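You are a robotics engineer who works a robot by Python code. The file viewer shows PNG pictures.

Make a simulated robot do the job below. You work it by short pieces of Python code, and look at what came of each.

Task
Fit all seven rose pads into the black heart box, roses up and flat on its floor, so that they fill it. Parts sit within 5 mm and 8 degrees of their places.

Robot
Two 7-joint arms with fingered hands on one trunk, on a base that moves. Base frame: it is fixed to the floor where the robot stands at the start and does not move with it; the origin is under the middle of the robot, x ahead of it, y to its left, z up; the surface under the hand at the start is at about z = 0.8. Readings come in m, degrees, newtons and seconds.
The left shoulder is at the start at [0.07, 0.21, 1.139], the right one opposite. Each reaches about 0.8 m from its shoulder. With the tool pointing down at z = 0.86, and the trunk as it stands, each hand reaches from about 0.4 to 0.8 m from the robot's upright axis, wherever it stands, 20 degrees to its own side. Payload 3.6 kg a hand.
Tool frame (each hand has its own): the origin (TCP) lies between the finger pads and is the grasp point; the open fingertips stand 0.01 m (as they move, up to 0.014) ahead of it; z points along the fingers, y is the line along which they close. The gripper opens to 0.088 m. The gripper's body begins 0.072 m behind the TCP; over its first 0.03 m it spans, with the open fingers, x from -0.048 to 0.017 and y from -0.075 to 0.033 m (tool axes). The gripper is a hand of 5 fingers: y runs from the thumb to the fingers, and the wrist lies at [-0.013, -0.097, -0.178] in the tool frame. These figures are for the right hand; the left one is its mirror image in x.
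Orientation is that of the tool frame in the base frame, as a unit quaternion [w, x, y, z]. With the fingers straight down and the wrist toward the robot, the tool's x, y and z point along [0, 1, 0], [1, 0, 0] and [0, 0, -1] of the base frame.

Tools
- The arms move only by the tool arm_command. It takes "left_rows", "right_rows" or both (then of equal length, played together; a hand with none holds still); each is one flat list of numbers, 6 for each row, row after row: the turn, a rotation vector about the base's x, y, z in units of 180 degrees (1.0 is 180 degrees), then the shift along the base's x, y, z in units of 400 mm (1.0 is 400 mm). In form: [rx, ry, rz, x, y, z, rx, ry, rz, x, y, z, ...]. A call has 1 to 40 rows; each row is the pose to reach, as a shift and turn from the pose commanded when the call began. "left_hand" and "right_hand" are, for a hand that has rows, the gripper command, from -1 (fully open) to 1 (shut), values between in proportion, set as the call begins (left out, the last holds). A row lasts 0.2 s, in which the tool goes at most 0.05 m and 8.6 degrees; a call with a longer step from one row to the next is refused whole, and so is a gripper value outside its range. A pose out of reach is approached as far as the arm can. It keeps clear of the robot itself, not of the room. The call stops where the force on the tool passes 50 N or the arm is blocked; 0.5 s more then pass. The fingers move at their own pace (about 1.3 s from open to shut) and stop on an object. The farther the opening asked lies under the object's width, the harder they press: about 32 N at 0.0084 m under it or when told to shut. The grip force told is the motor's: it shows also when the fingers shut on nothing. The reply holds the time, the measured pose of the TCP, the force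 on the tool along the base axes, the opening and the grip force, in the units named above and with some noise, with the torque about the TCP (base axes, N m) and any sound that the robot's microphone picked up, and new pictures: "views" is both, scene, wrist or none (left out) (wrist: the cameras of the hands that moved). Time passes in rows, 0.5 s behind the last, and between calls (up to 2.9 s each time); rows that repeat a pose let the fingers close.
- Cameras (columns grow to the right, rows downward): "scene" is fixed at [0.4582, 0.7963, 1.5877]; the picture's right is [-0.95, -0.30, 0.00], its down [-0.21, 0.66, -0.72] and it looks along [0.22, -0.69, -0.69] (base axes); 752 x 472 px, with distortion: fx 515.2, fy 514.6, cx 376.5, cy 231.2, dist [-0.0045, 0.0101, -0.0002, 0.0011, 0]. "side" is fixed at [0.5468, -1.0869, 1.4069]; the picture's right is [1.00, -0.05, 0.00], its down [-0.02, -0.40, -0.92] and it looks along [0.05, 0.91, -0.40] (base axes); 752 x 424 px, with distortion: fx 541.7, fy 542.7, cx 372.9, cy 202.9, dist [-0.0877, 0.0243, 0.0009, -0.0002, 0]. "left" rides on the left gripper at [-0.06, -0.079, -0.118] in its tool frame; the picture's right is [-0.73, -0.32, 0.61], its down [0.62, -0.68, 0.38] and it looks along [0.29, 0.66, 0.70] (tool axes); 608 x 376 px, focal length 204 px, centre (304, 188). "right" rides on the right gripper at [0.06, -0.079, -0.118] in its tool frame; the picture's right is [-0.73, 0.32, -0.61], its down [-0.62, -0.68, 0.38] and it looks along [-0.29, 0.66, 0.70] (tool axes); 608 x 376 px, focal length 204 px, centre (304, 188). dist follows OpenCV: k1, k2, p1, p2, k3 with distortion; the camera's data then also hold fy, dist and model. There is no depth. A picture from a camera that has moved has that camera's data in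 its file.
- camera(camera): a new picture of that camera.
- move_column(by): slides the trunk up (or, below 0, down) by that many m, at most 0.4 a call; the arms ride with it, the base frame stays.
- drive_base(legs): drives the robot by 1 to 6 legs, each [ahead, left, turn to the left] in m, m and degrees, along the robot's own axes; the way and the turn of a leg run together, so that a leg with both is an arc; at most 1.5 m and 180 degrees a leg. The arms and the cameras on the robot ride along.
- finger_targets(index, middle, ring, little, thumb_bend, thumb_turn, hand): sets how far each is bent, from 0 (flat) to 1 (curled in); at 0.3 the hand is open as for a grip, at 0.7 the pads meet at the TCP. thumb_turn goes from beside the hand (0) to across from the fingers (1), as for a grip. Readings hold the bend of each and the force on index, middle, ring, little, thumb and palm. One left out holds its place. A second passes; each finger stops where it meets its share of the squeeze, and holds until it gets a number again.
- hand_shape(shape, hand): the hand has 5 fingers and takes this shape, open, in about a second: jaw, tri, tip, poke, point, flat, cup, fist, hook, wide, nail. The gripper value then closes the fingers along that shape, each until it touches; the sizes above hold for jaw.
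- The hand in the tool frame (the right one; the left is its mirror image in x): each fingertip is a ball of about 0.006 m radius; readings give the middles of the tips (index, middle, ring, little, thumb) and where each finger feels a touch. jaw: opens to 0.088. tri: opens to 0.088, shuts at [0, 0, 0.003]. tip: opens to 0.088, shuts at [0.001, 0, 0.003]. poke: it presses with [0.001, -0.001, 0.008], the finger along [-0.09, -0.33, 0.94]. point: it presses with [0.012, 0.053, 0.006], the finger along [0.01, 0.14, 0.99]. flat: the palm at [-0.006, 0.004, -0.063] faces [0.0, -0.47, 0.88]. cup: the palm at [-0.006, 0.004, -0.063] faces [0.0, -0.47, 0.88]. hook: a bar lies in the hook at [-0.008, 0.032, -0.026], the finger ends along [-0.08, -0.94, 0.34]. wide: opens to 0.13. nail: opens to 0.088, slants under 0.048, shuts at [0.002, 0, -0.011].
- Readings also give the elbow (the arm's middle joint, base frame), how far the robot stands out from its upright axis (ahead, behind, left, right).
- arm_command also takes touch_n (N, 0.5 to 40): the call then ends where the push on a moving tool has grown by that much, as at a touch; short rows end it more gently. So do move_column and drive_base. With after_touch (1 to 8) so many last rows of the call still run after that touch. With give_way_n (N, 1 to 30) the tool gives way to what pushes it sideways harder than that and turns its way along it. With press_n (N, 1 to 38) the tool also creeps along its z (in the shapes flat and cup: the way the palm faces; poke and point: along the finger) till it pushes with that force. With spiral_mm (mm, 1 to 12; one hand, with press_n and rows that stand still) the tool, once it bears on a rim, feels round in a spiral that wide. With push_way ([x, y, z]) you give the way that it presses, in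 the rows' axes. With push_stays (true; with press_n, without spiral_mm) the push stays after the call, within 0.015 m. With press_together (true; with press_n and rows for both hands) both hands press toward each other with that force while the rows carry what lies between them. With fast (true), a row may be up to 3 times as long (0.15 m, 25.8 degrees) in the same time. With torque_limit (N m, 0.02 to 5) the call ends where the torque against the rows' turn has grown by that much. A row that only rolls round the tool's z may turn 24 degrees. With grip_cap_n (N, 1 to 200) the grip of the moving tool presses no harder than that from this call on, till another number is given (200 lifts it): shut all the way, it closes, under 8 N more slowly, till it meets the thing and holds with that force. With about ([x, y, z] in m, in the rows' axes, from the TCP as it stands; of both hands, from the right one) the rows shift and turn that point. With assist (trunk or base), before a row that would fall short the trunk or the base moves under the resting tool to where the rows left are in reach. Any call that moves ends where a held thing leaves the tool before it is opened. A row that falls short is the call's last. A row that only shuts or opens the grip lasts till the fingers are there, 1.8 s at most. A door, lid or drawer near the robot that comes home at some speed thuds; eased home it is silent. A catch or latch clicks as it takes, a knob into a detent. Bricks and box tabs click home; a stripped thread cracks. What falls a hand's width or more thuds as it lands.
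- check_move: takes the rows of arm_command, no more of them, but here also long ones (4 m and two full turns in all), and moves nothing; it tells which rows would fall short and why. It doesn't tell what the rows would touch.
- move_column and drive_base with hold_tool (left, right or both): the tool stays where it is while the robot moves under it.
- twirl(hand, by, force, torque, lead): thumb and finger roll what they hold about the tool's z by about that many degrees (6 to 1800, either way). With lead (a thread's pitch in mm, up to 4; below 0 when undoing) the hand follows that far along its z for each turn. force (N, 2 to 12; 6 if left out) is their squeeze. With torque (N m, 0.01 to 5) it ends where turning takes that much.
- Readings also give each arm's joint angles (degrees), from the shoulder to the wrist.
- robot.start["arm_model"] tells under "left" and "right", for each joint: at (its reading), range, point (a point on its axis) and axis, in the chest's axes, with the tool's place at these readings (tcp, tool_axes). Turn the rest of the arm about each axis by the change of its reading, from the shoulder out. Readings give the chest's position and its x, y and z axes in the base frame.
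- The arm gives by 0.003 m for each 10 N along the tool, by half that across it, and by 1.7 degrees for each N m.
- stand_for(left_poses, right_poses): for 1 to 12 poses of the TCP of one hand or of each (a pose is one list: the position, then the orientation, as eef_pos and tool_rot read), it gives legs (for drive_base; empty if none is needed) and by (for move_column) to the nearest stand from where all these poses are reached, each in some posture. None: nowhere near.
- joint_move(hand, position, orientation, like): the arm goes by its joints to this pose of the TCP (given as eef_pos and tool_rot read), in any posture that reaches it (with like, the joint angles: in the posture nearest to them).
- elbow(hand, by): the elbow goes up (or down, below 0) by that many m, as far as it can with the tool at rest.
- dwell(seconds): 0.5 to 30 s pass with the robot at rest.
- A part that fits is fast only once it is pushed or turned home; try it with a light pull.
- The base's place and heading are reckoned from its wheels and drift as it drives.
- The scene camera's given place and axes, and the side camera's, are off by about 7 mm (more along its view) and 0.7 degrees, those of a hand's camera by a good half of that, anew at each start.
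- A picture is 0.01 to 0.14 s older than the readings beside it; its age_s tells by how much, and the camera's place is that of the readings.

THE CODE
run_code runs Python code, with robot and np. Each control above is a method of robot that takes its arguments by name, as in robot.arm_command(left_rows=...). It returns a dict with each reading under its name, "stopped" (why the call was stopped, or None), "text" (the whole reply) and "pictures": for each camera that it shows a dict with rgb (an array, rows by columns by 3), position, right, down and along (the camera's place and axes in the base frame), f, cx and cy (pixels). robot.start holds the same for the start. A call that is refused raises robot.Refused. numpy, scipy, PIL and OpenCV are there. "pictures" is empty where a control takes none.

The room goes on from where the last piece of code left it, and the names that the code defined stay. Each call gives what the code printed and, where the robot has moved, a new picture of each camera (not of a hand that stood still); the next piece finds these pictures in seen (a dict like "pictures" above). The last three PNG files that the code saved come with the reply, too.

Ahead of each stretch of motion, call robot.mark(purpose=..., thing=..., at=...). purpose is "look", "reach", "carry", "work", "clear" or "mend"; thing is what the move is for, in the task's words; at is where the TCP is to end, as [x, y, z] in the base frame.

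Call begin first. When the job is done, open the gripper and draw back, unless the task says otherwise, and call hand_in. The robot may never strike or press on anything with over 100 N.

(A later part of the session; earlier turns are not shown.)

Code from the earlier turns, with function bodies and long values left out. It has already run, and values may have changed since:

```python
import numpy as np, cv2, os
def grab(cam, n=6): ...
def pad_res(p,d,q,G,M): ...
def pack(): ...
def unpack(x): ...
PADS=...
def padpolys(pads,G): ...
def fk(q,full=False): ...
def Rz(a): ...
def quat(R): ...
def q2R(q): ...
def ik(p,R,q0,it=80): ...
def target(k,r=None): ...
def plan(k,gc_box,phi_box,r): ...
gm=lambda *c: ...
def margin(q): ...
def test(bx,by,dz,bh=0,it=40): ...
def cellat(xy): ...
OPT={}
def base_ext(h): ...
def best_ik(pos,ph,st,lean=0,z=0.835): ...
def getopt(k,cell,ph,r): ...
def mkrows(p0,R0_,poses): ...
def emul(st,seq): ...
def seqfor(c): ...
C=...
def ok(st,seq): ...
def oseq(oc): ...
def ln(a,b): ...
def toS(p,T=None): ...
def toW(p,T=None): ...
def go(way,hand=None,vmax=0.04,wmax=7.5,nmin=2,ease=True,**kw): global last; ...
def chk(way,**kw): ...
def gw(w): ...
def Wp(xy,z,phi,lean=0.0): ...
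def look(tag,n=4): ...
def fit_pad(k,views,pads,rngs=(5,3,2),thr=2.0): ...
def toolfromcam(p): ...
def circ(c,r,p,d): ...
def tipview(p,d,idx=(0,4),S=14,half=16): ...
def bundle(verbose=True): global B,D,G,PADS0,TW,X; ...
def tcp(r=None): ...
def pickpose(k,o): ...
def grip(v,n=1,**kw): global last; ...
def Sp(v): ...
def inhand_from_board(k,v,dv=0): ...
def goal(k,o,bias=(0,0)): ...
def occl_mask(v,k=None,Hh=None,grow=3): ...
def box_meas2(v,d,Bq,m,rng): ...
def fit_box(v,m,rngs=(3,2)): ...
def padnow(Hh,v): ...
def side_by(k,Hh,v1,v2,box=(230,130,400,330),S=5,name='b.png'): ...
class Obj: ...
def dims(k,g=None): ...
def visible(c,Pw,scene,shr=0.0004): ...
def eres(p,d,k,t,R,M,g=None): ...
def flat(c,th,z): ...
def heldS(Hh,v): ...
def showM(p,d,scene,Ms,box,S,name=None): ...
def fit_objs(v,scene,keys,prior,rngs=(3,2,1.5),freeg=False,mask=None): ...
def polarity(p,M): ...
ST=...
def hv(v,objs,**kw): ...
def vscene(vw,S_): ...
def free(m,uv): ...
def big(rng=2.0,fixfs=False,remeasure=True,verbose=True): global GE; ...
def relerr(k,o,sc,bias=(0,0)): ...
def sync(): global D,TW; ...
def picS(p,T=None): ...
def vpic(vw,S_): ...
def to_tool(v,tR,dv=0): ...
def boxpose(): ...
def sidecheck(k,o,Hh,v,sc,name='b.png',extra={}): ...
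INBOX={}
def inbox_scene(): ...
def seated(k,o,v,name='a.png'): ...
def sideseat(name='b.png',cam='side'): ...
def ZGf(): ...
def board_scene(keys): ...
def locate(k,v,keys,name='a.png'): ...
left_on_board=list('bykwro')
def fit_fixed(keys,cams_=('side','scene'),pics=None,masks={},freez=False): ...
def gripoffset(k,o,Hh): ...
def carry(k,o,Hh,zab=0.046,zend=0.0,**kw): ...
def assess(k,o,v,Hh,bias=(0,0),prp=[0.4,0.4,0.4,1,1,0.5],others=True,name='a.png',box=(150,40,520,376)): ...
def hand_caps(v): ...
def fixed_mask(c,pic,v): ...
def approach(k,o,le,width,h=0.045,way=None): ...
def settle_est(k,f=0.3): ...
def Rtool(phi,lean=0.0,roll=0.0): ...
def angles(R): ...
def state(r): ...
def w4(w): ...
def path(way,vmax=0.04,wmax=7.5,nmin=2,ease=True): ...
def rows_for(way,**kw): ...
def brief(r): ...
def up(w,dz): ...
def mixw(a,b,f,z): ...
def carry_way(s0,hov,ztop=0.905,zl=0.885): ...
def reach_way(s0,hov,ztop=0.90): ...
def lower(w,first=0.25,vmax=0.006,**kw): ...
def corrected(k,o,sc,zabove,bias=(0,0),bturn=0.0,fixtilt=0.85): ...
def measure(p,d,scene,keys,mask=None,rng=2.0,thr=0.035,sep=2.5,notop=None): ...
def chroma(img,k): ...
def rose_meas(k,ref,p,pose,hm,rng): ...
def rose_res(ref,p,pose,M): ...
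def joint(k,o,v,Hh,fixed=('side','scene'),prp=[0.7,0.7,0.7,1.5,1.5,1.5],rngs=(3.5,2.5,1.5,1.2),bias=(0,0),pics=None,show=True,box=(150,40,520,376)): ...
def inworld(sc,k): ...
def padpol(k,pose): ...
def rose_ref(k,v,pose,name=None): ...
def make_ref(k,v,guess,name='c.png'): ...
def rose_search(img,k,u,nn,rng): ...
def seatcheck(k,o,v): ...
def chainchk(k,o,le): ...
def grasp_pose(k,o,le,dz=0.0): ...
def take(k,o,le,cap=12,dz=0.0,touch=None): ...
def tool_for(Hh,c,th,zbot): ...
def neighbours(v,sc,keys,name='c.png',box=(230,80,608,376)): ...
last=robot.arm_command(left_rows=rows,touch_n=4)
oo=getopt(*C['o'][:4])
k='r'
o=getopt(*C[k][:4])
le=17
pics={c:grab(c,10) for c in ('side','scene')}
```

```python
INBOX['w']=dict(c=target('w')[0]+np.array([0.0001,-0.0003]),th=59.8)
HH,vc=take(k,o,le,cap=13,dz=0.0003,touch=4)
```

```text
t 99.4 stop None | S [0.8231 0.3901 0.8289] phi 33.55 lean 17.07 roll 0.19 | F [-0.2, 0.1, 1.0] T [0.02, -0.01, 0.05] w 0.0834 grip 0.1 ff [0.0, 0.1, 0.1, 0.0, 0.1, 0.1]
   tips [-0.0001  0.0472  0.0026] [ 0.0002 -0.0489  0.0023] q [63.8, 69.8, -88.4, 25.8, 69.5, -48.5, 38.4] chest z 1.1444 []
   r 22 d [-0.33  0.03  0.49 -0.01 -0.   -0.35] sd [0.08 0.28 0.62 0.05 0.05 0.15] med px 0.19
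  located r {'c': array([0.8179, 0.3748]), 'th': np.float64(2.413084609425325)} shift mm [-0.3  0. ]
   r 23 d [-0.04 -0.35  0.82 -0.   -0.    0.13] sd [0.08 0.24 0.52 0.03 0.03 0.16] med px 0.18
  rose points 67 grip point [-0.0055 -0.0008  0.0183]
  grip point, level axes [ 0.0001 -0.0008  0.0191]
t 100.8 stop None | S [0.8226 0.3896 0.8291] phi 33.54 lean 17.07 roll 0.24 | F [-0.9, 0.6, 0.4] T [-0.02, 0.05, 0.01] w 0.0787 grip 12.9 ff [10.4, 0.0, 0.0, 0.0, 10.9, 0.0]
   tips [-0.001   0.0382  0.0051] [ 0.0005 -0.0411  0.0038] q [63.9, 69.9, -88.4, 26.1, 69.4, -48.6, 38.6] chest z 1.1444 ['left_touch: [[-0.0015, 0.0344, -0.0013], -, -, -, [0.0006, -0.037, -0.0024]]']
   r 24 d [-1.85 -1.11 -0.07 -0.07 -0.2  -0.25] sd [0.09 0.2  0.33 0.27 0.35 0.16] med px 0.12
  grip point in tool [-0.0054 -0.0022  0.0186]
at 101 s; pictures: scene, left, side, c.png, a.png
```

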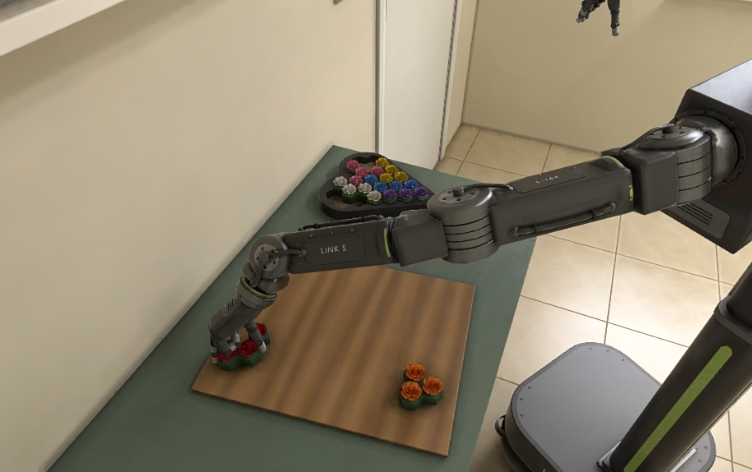

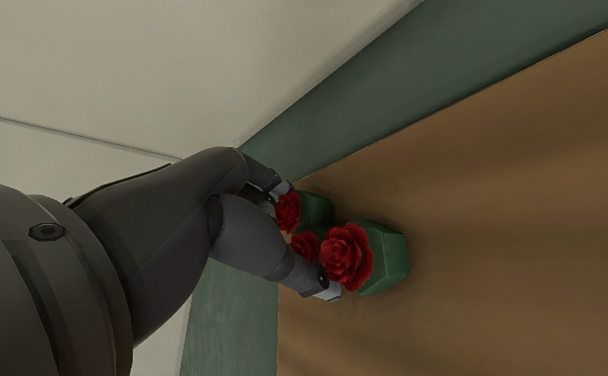

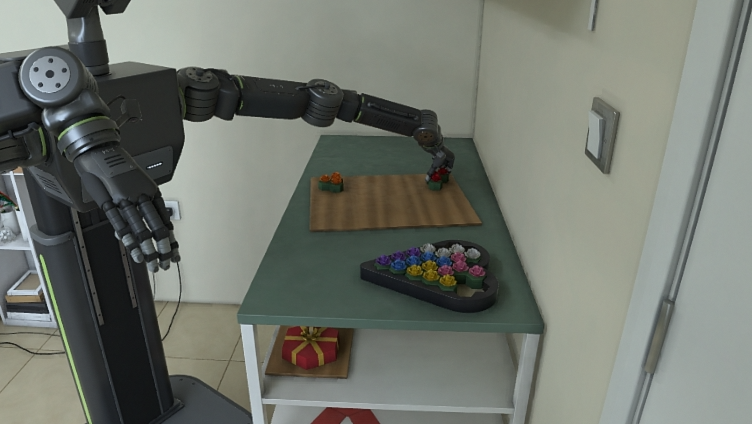

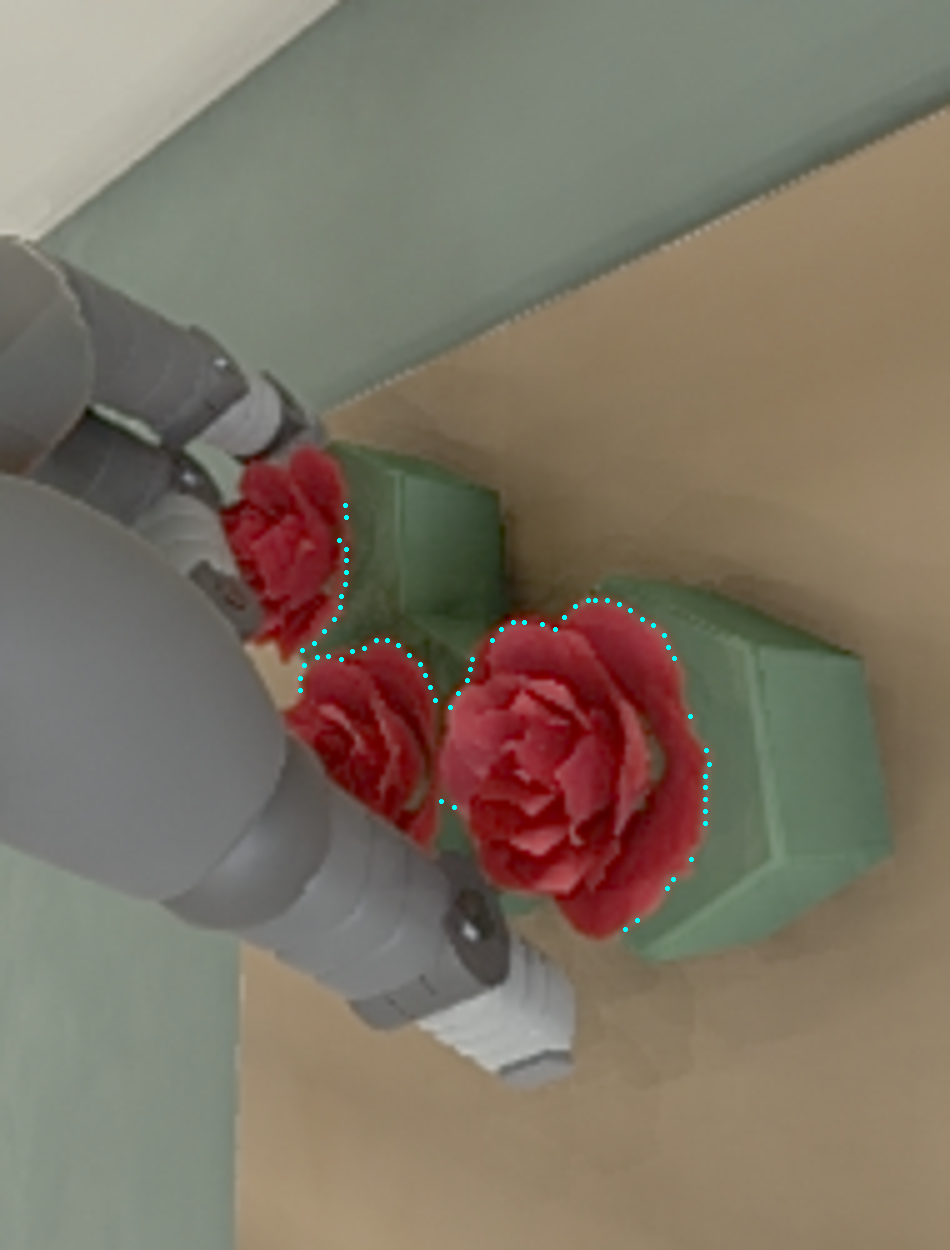

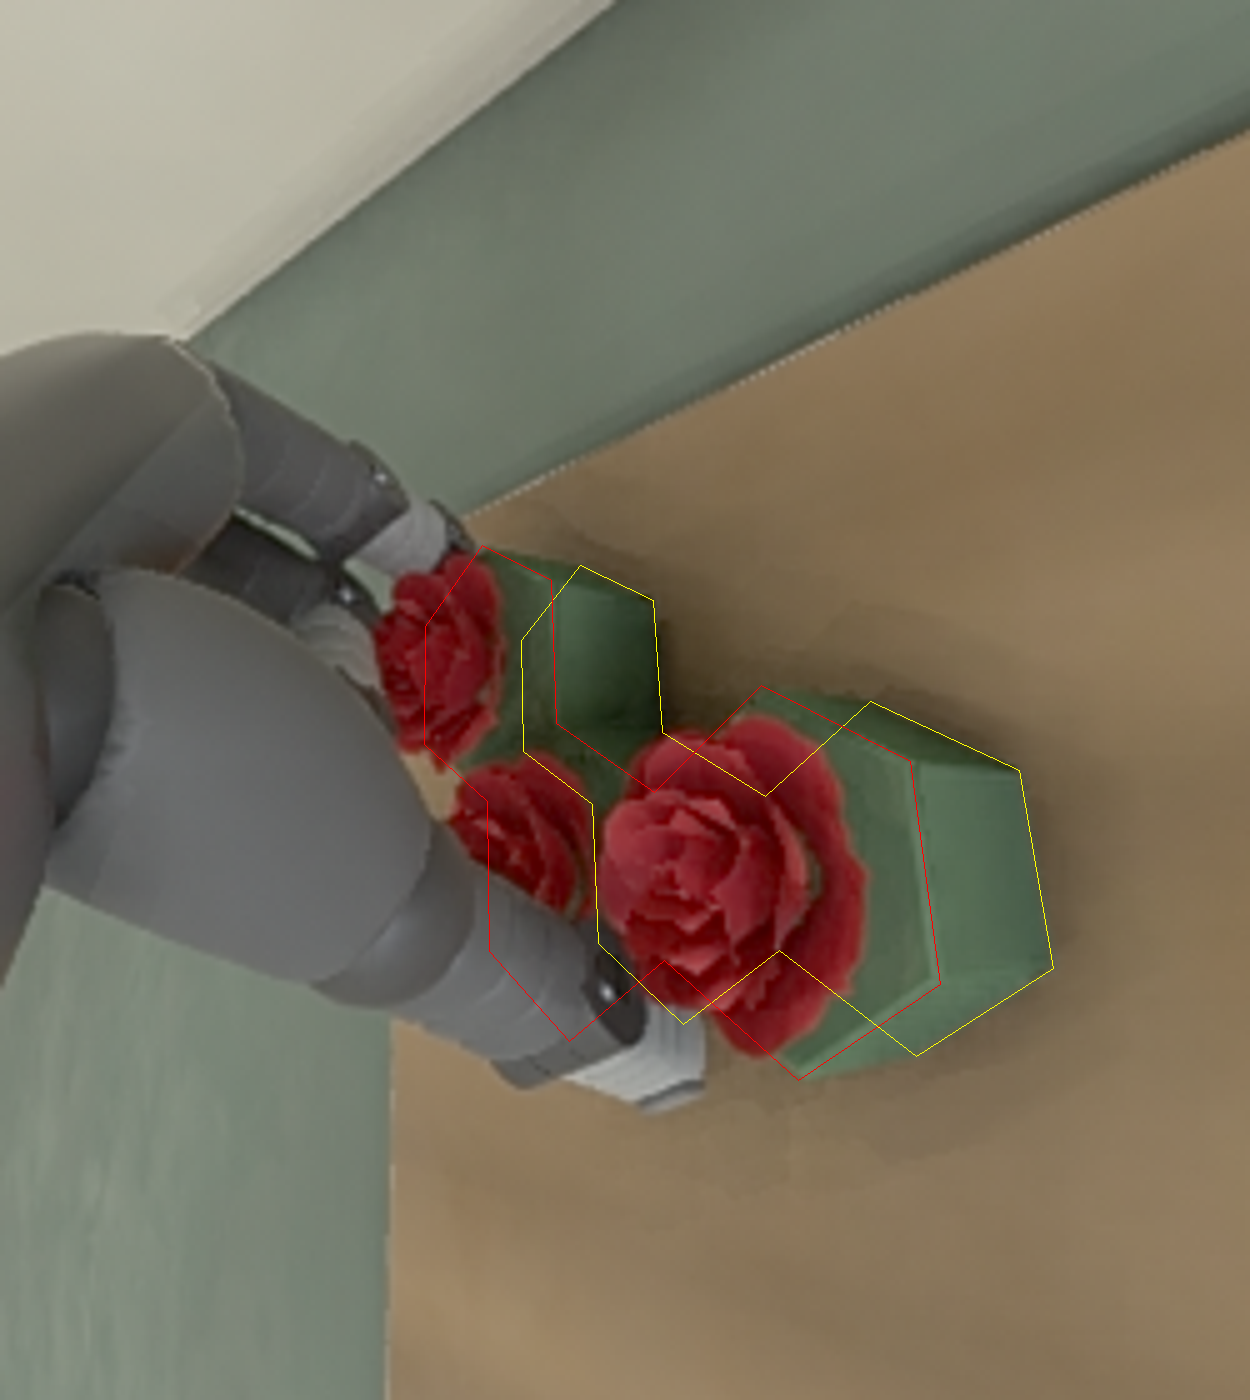

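```python
vh=carry(k,o,HH,zab=0.048,zend=0.010)
if vh is not None:
    left_on_board.remove(k)
    pics={c:grab(c,8) for c in ('side','scene')}
    sc,H2=joint(k,o,vh,HH,pics=pics,prp=[1,1,1,3,3,3],rngs=(4,3,2,1.5,1.2))
    side_by(k,HH,vc,vh,box=(250,150,440,330),S=4,name='c.png')
```

```text
16 every row is in reach
t 105.2 stop None | S [ 0.8057 -0.0523  0.8783] phi -33.77 lean 17.11 roll 0.13 | F [0.5, 0.3, -1.2] T [-0.02, 0.01, 0.03] w 0.0791 grip 13.1 ff [10.2, 0.0, 0.0, 0.0, 10.0, 0.0]
   tips [-0.001   0.0382  0.0051] [ 0.0005 -0.0411  0.0038] q [78.4, 61.7, -89.5, 78.4, 53.2, -52.4, 29.6] chest z 1.1444 ['left_touch: [[-0.0018, 0.0349, -0.0003], -, -, -, [0.0004, -0.0347, -0.0045]]']
  hand [-0.03  0.29  0.47 -0.13  0.15 -0.15] slip [ 1.14 -0.67 -1.14 -1.53  0.65  0.47] {'box': 59, 'r': 29} rose 56 0.11 {'side': 46, 'scene': 32}
 HELD  pad error in box frame mm [ 2.3  -1.14] turn 0.21 above floor 48.2 tilt [0.51 1.97]
at 105 s; pictures: scene, left, side, a.png, b.png, c.png
```

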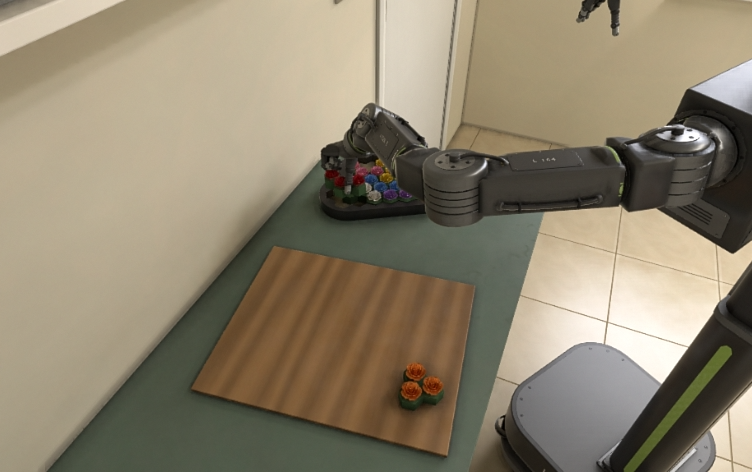

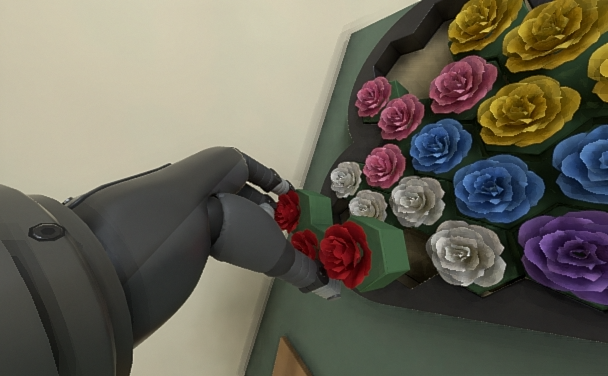

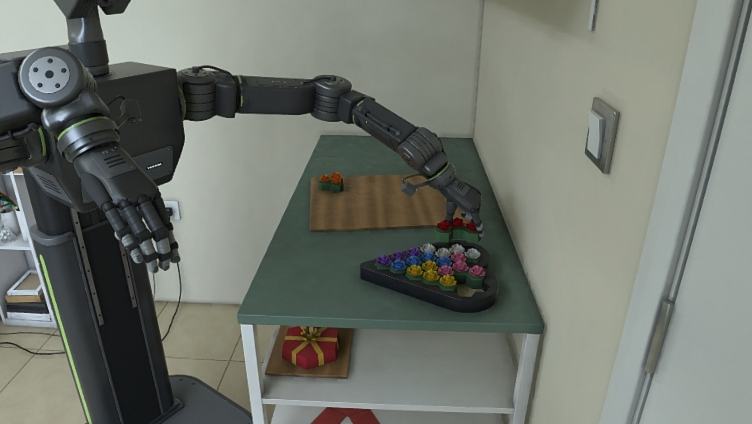

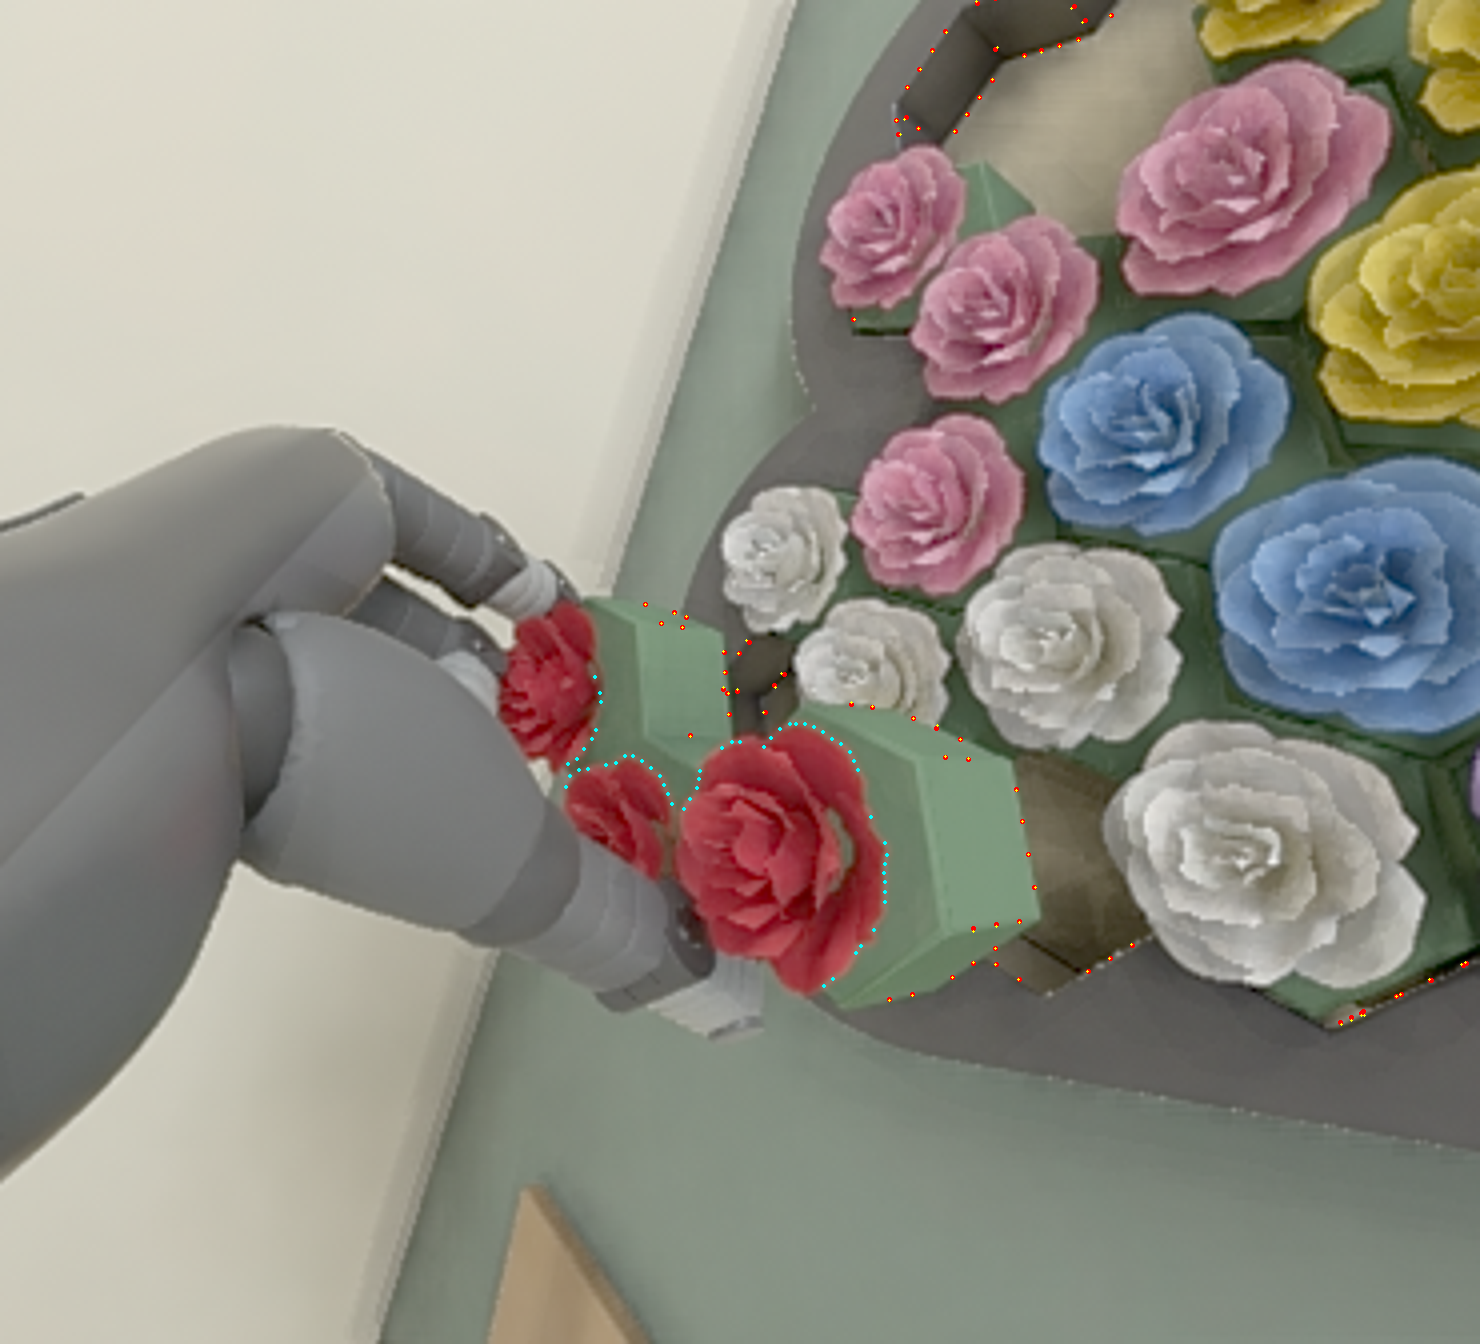

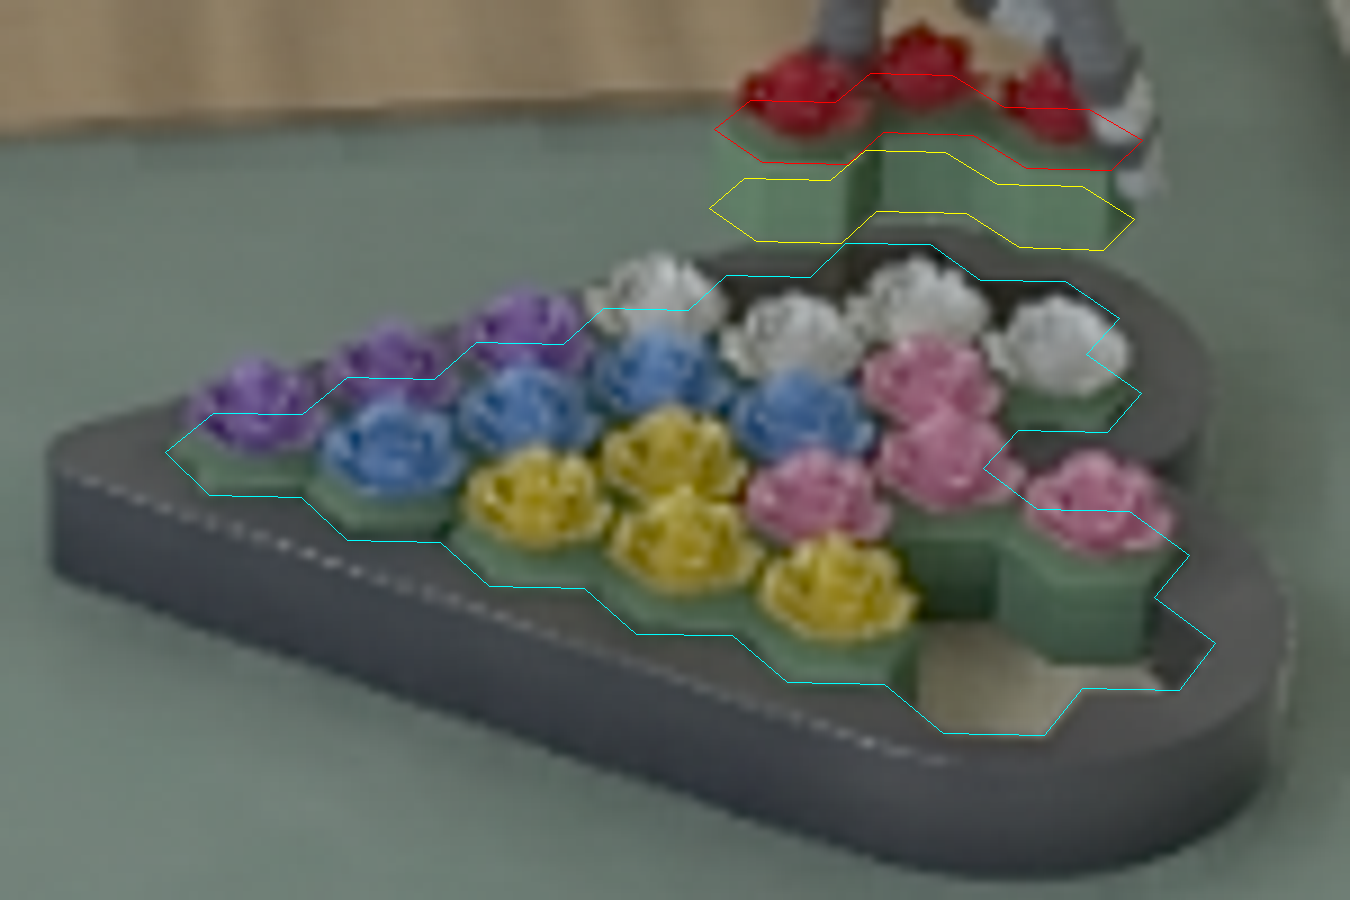

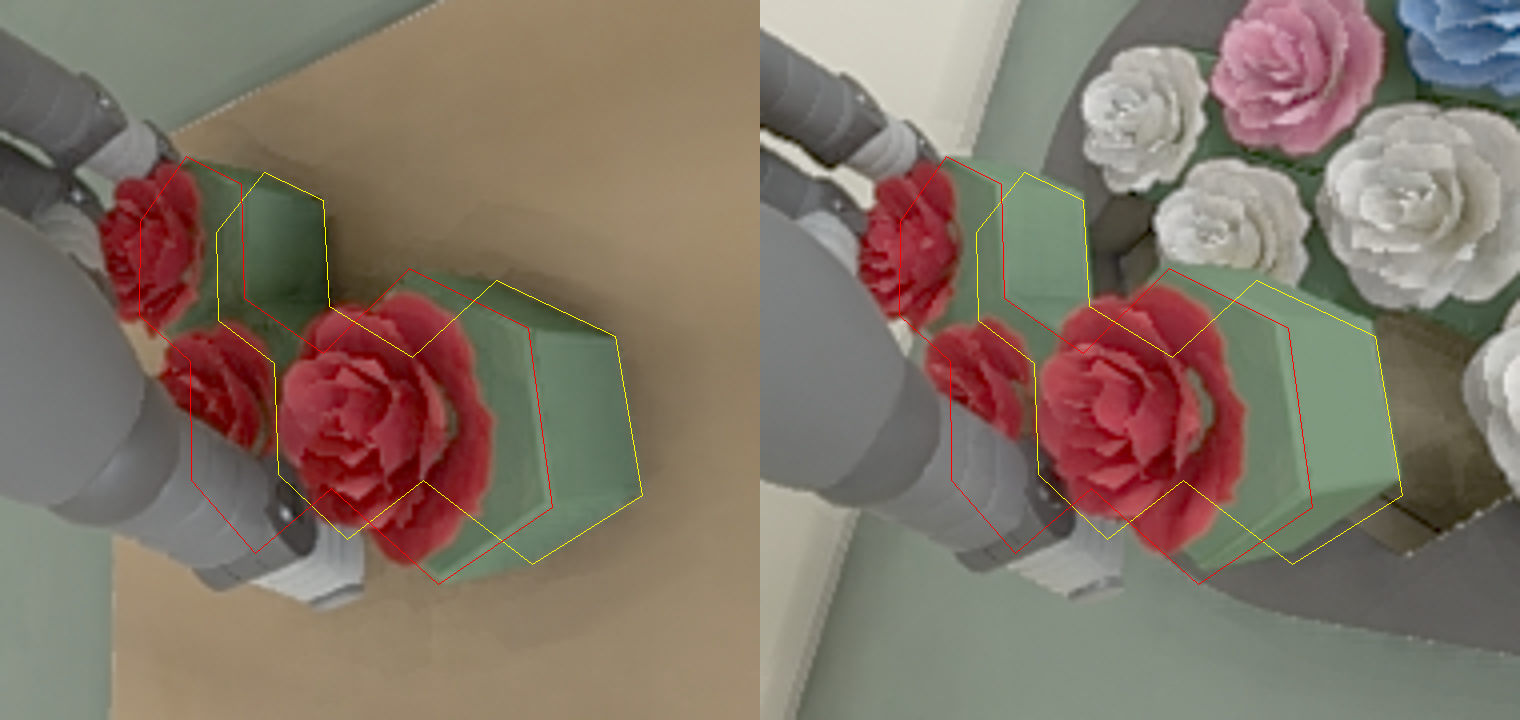

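```python
w1=corrected(k,o,sc,0.0255); lower(w1,first=0.2,touch_n=3,vmax=0.005,wmax=2.0,ease=False)
v5=look('r_rim'); sc,H3_=joint(k,o,v5,H2,prp=[0.4,0.4,0.4,0.8,0.8,0.8])
s2=neighbours(v5,sc,['w'],box=(280,100,560,340))
```

```text
t 106.7 stop None | S [ 0.8043 -0.0536  0.8564] phi -34.33 lean 18.77 roll 0.61 | F [0.3, 1.0, -0.6] T [-0.01, 0.0, 0.0] w 0.0791 grip 13.7 ff [10.1, 0.0, 0.0, 0.1, 9.9, 0.0]
   tips [-0.001   0.0382  0.0051] [ 0.0005 -0.0411  0.0038] q [76.1, 60.3, -90.2, 77.2, 50.4, -51.0, 31.0] chest z 1.1444 ['left_touch: [[-0.0009, 0.0354, -0.0003], -, -, -, [-0.001, -0.0338, -0.0055]]']
  hand [-0.09  1.81  0.25  0.12  0.07 -0.18] slip [-0.11 -0.03  0.14 -0.07  0.03  0.  ] {'box': 35, 'r': 17} rose 53 0.19 {'side': 27, 'scene': 34}
 HELD  pad error in box frame mm [ 0.95 -0.29] turn -0.41 above floor 26.0 tilt [0.07 0.11]
   w 4 d [ 0.43  0.84 -0.   -0.   -0.    0.31] sd [0.38 0.33 0.05 0.02 0.02 0.68] med px 0.04
    w  pad error in box frame mm [0.46 0.57] turn 0.11 above floor 0.0 tilt [-0. -0.]
at 107 s; pictures: scene, left, side, a.png, b.png, c.png
```

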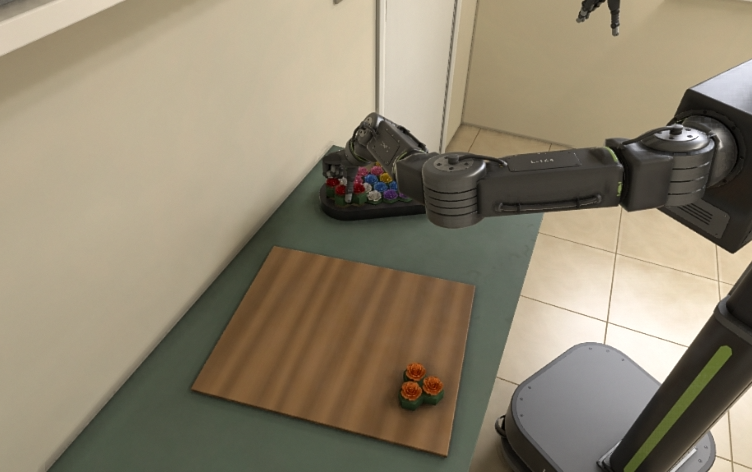

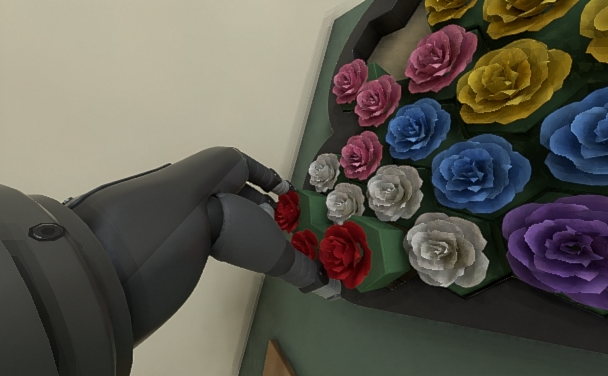

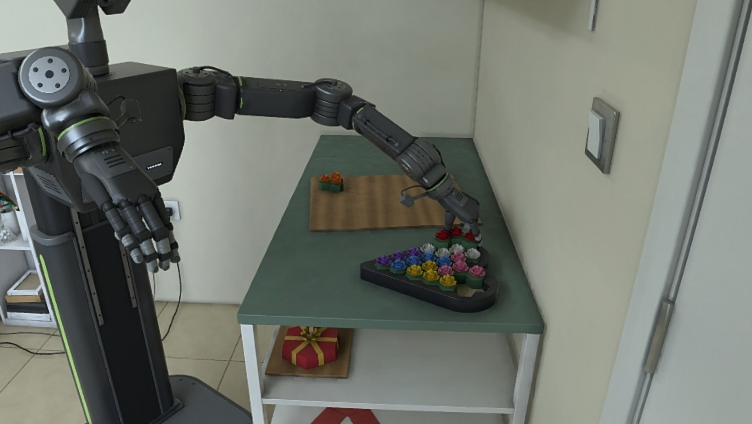

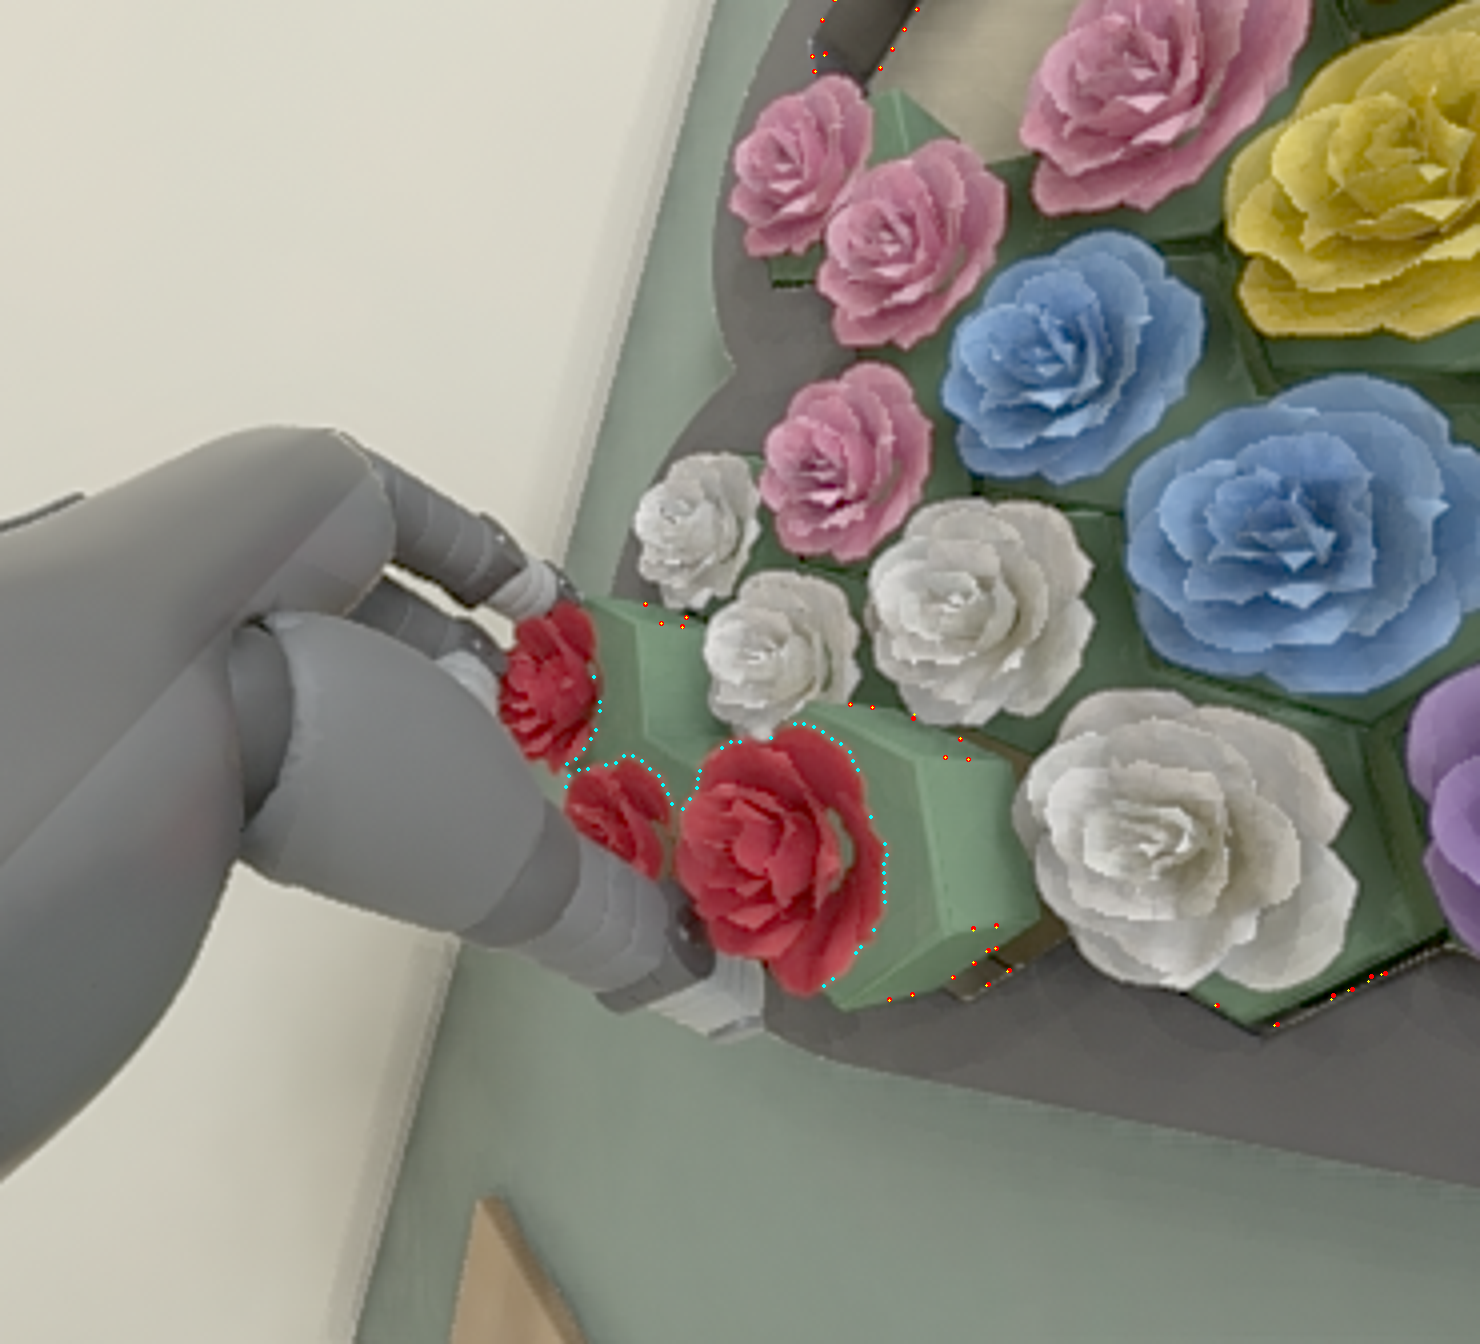

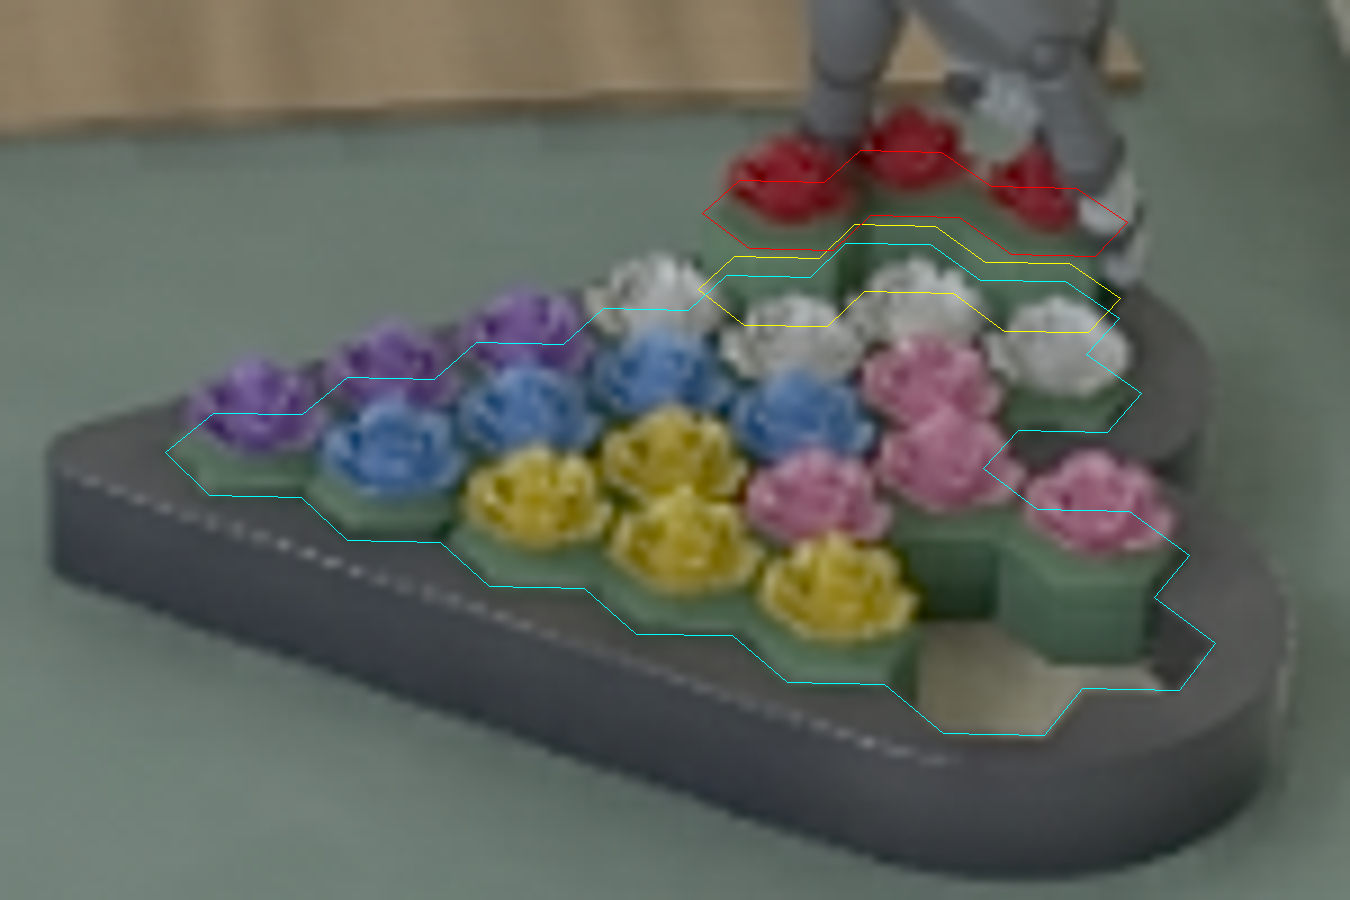

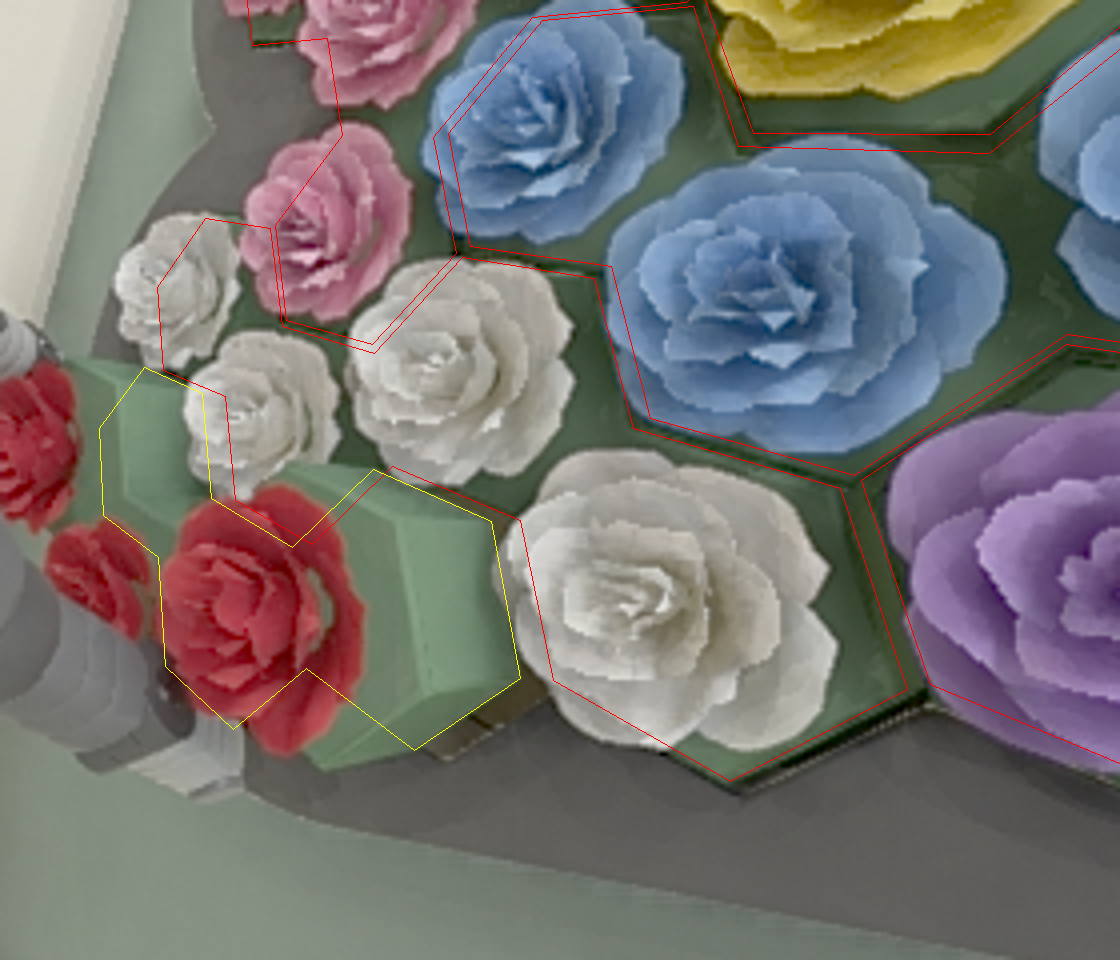

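```python
w2=corrected(k,o,sc,0.0108,bias=(0.0003,0.0001),fixtilt=0.0); s0=state(last); print(np.round((w2[0]-s0[0])*1000,2), w2[1]-s0[1])
lower(w2,first=0.1,touch_n=3,vmax=0.003,ease=False)
v6=look('r_in'); sc,H4_=joint(k,o,v6,H3_,prp=[0.6,0.6,0.6,1.2,1.2,1.2])
```

```text
[ -0.61   0.52 -15.15] 0.41039915505145785
t 108.6 stop None | S [ 0.8035 -0.0518  0.8409] phi -33.78 lean 18.83 roll 0.66 | F [-0.2, -0.4, 1.8] T [-0.01, -0.04, 0.01] w 0.0791 grip 13.1 ff [11.0, 0.0, 0.1, 0.0, 9.8, 0.0]
   tips [-0.0011  0.0373  0.0049] [ 0.0005 -0.0411  0.0038] q [74.4, 59.6, -90.3, 76.0, 49.1, -49.6, 32.4] chest z 1.1444 ['left_touch: [[-0.0021, 0.0353, 0.0015], -, -, -, [-0.0008, -0.0351, -0.0051]]']
  hand [ 0.3   1.15 -0.05 -0.06  0.07 -0.05] slip [-0.01  0.16 -0.23 -0.31  0.18 -0.05] {'box': 29, 'r': 4} rose 55 0.21 {'side': 3, 'scene': 15}
 HELD  pad error in box frame mm [0.38 0.61] turn 0.23 above floor 10.0 tilt [0.22 0.54]
at 109 s; pictures: scene, left, side, a.png, b.png
```

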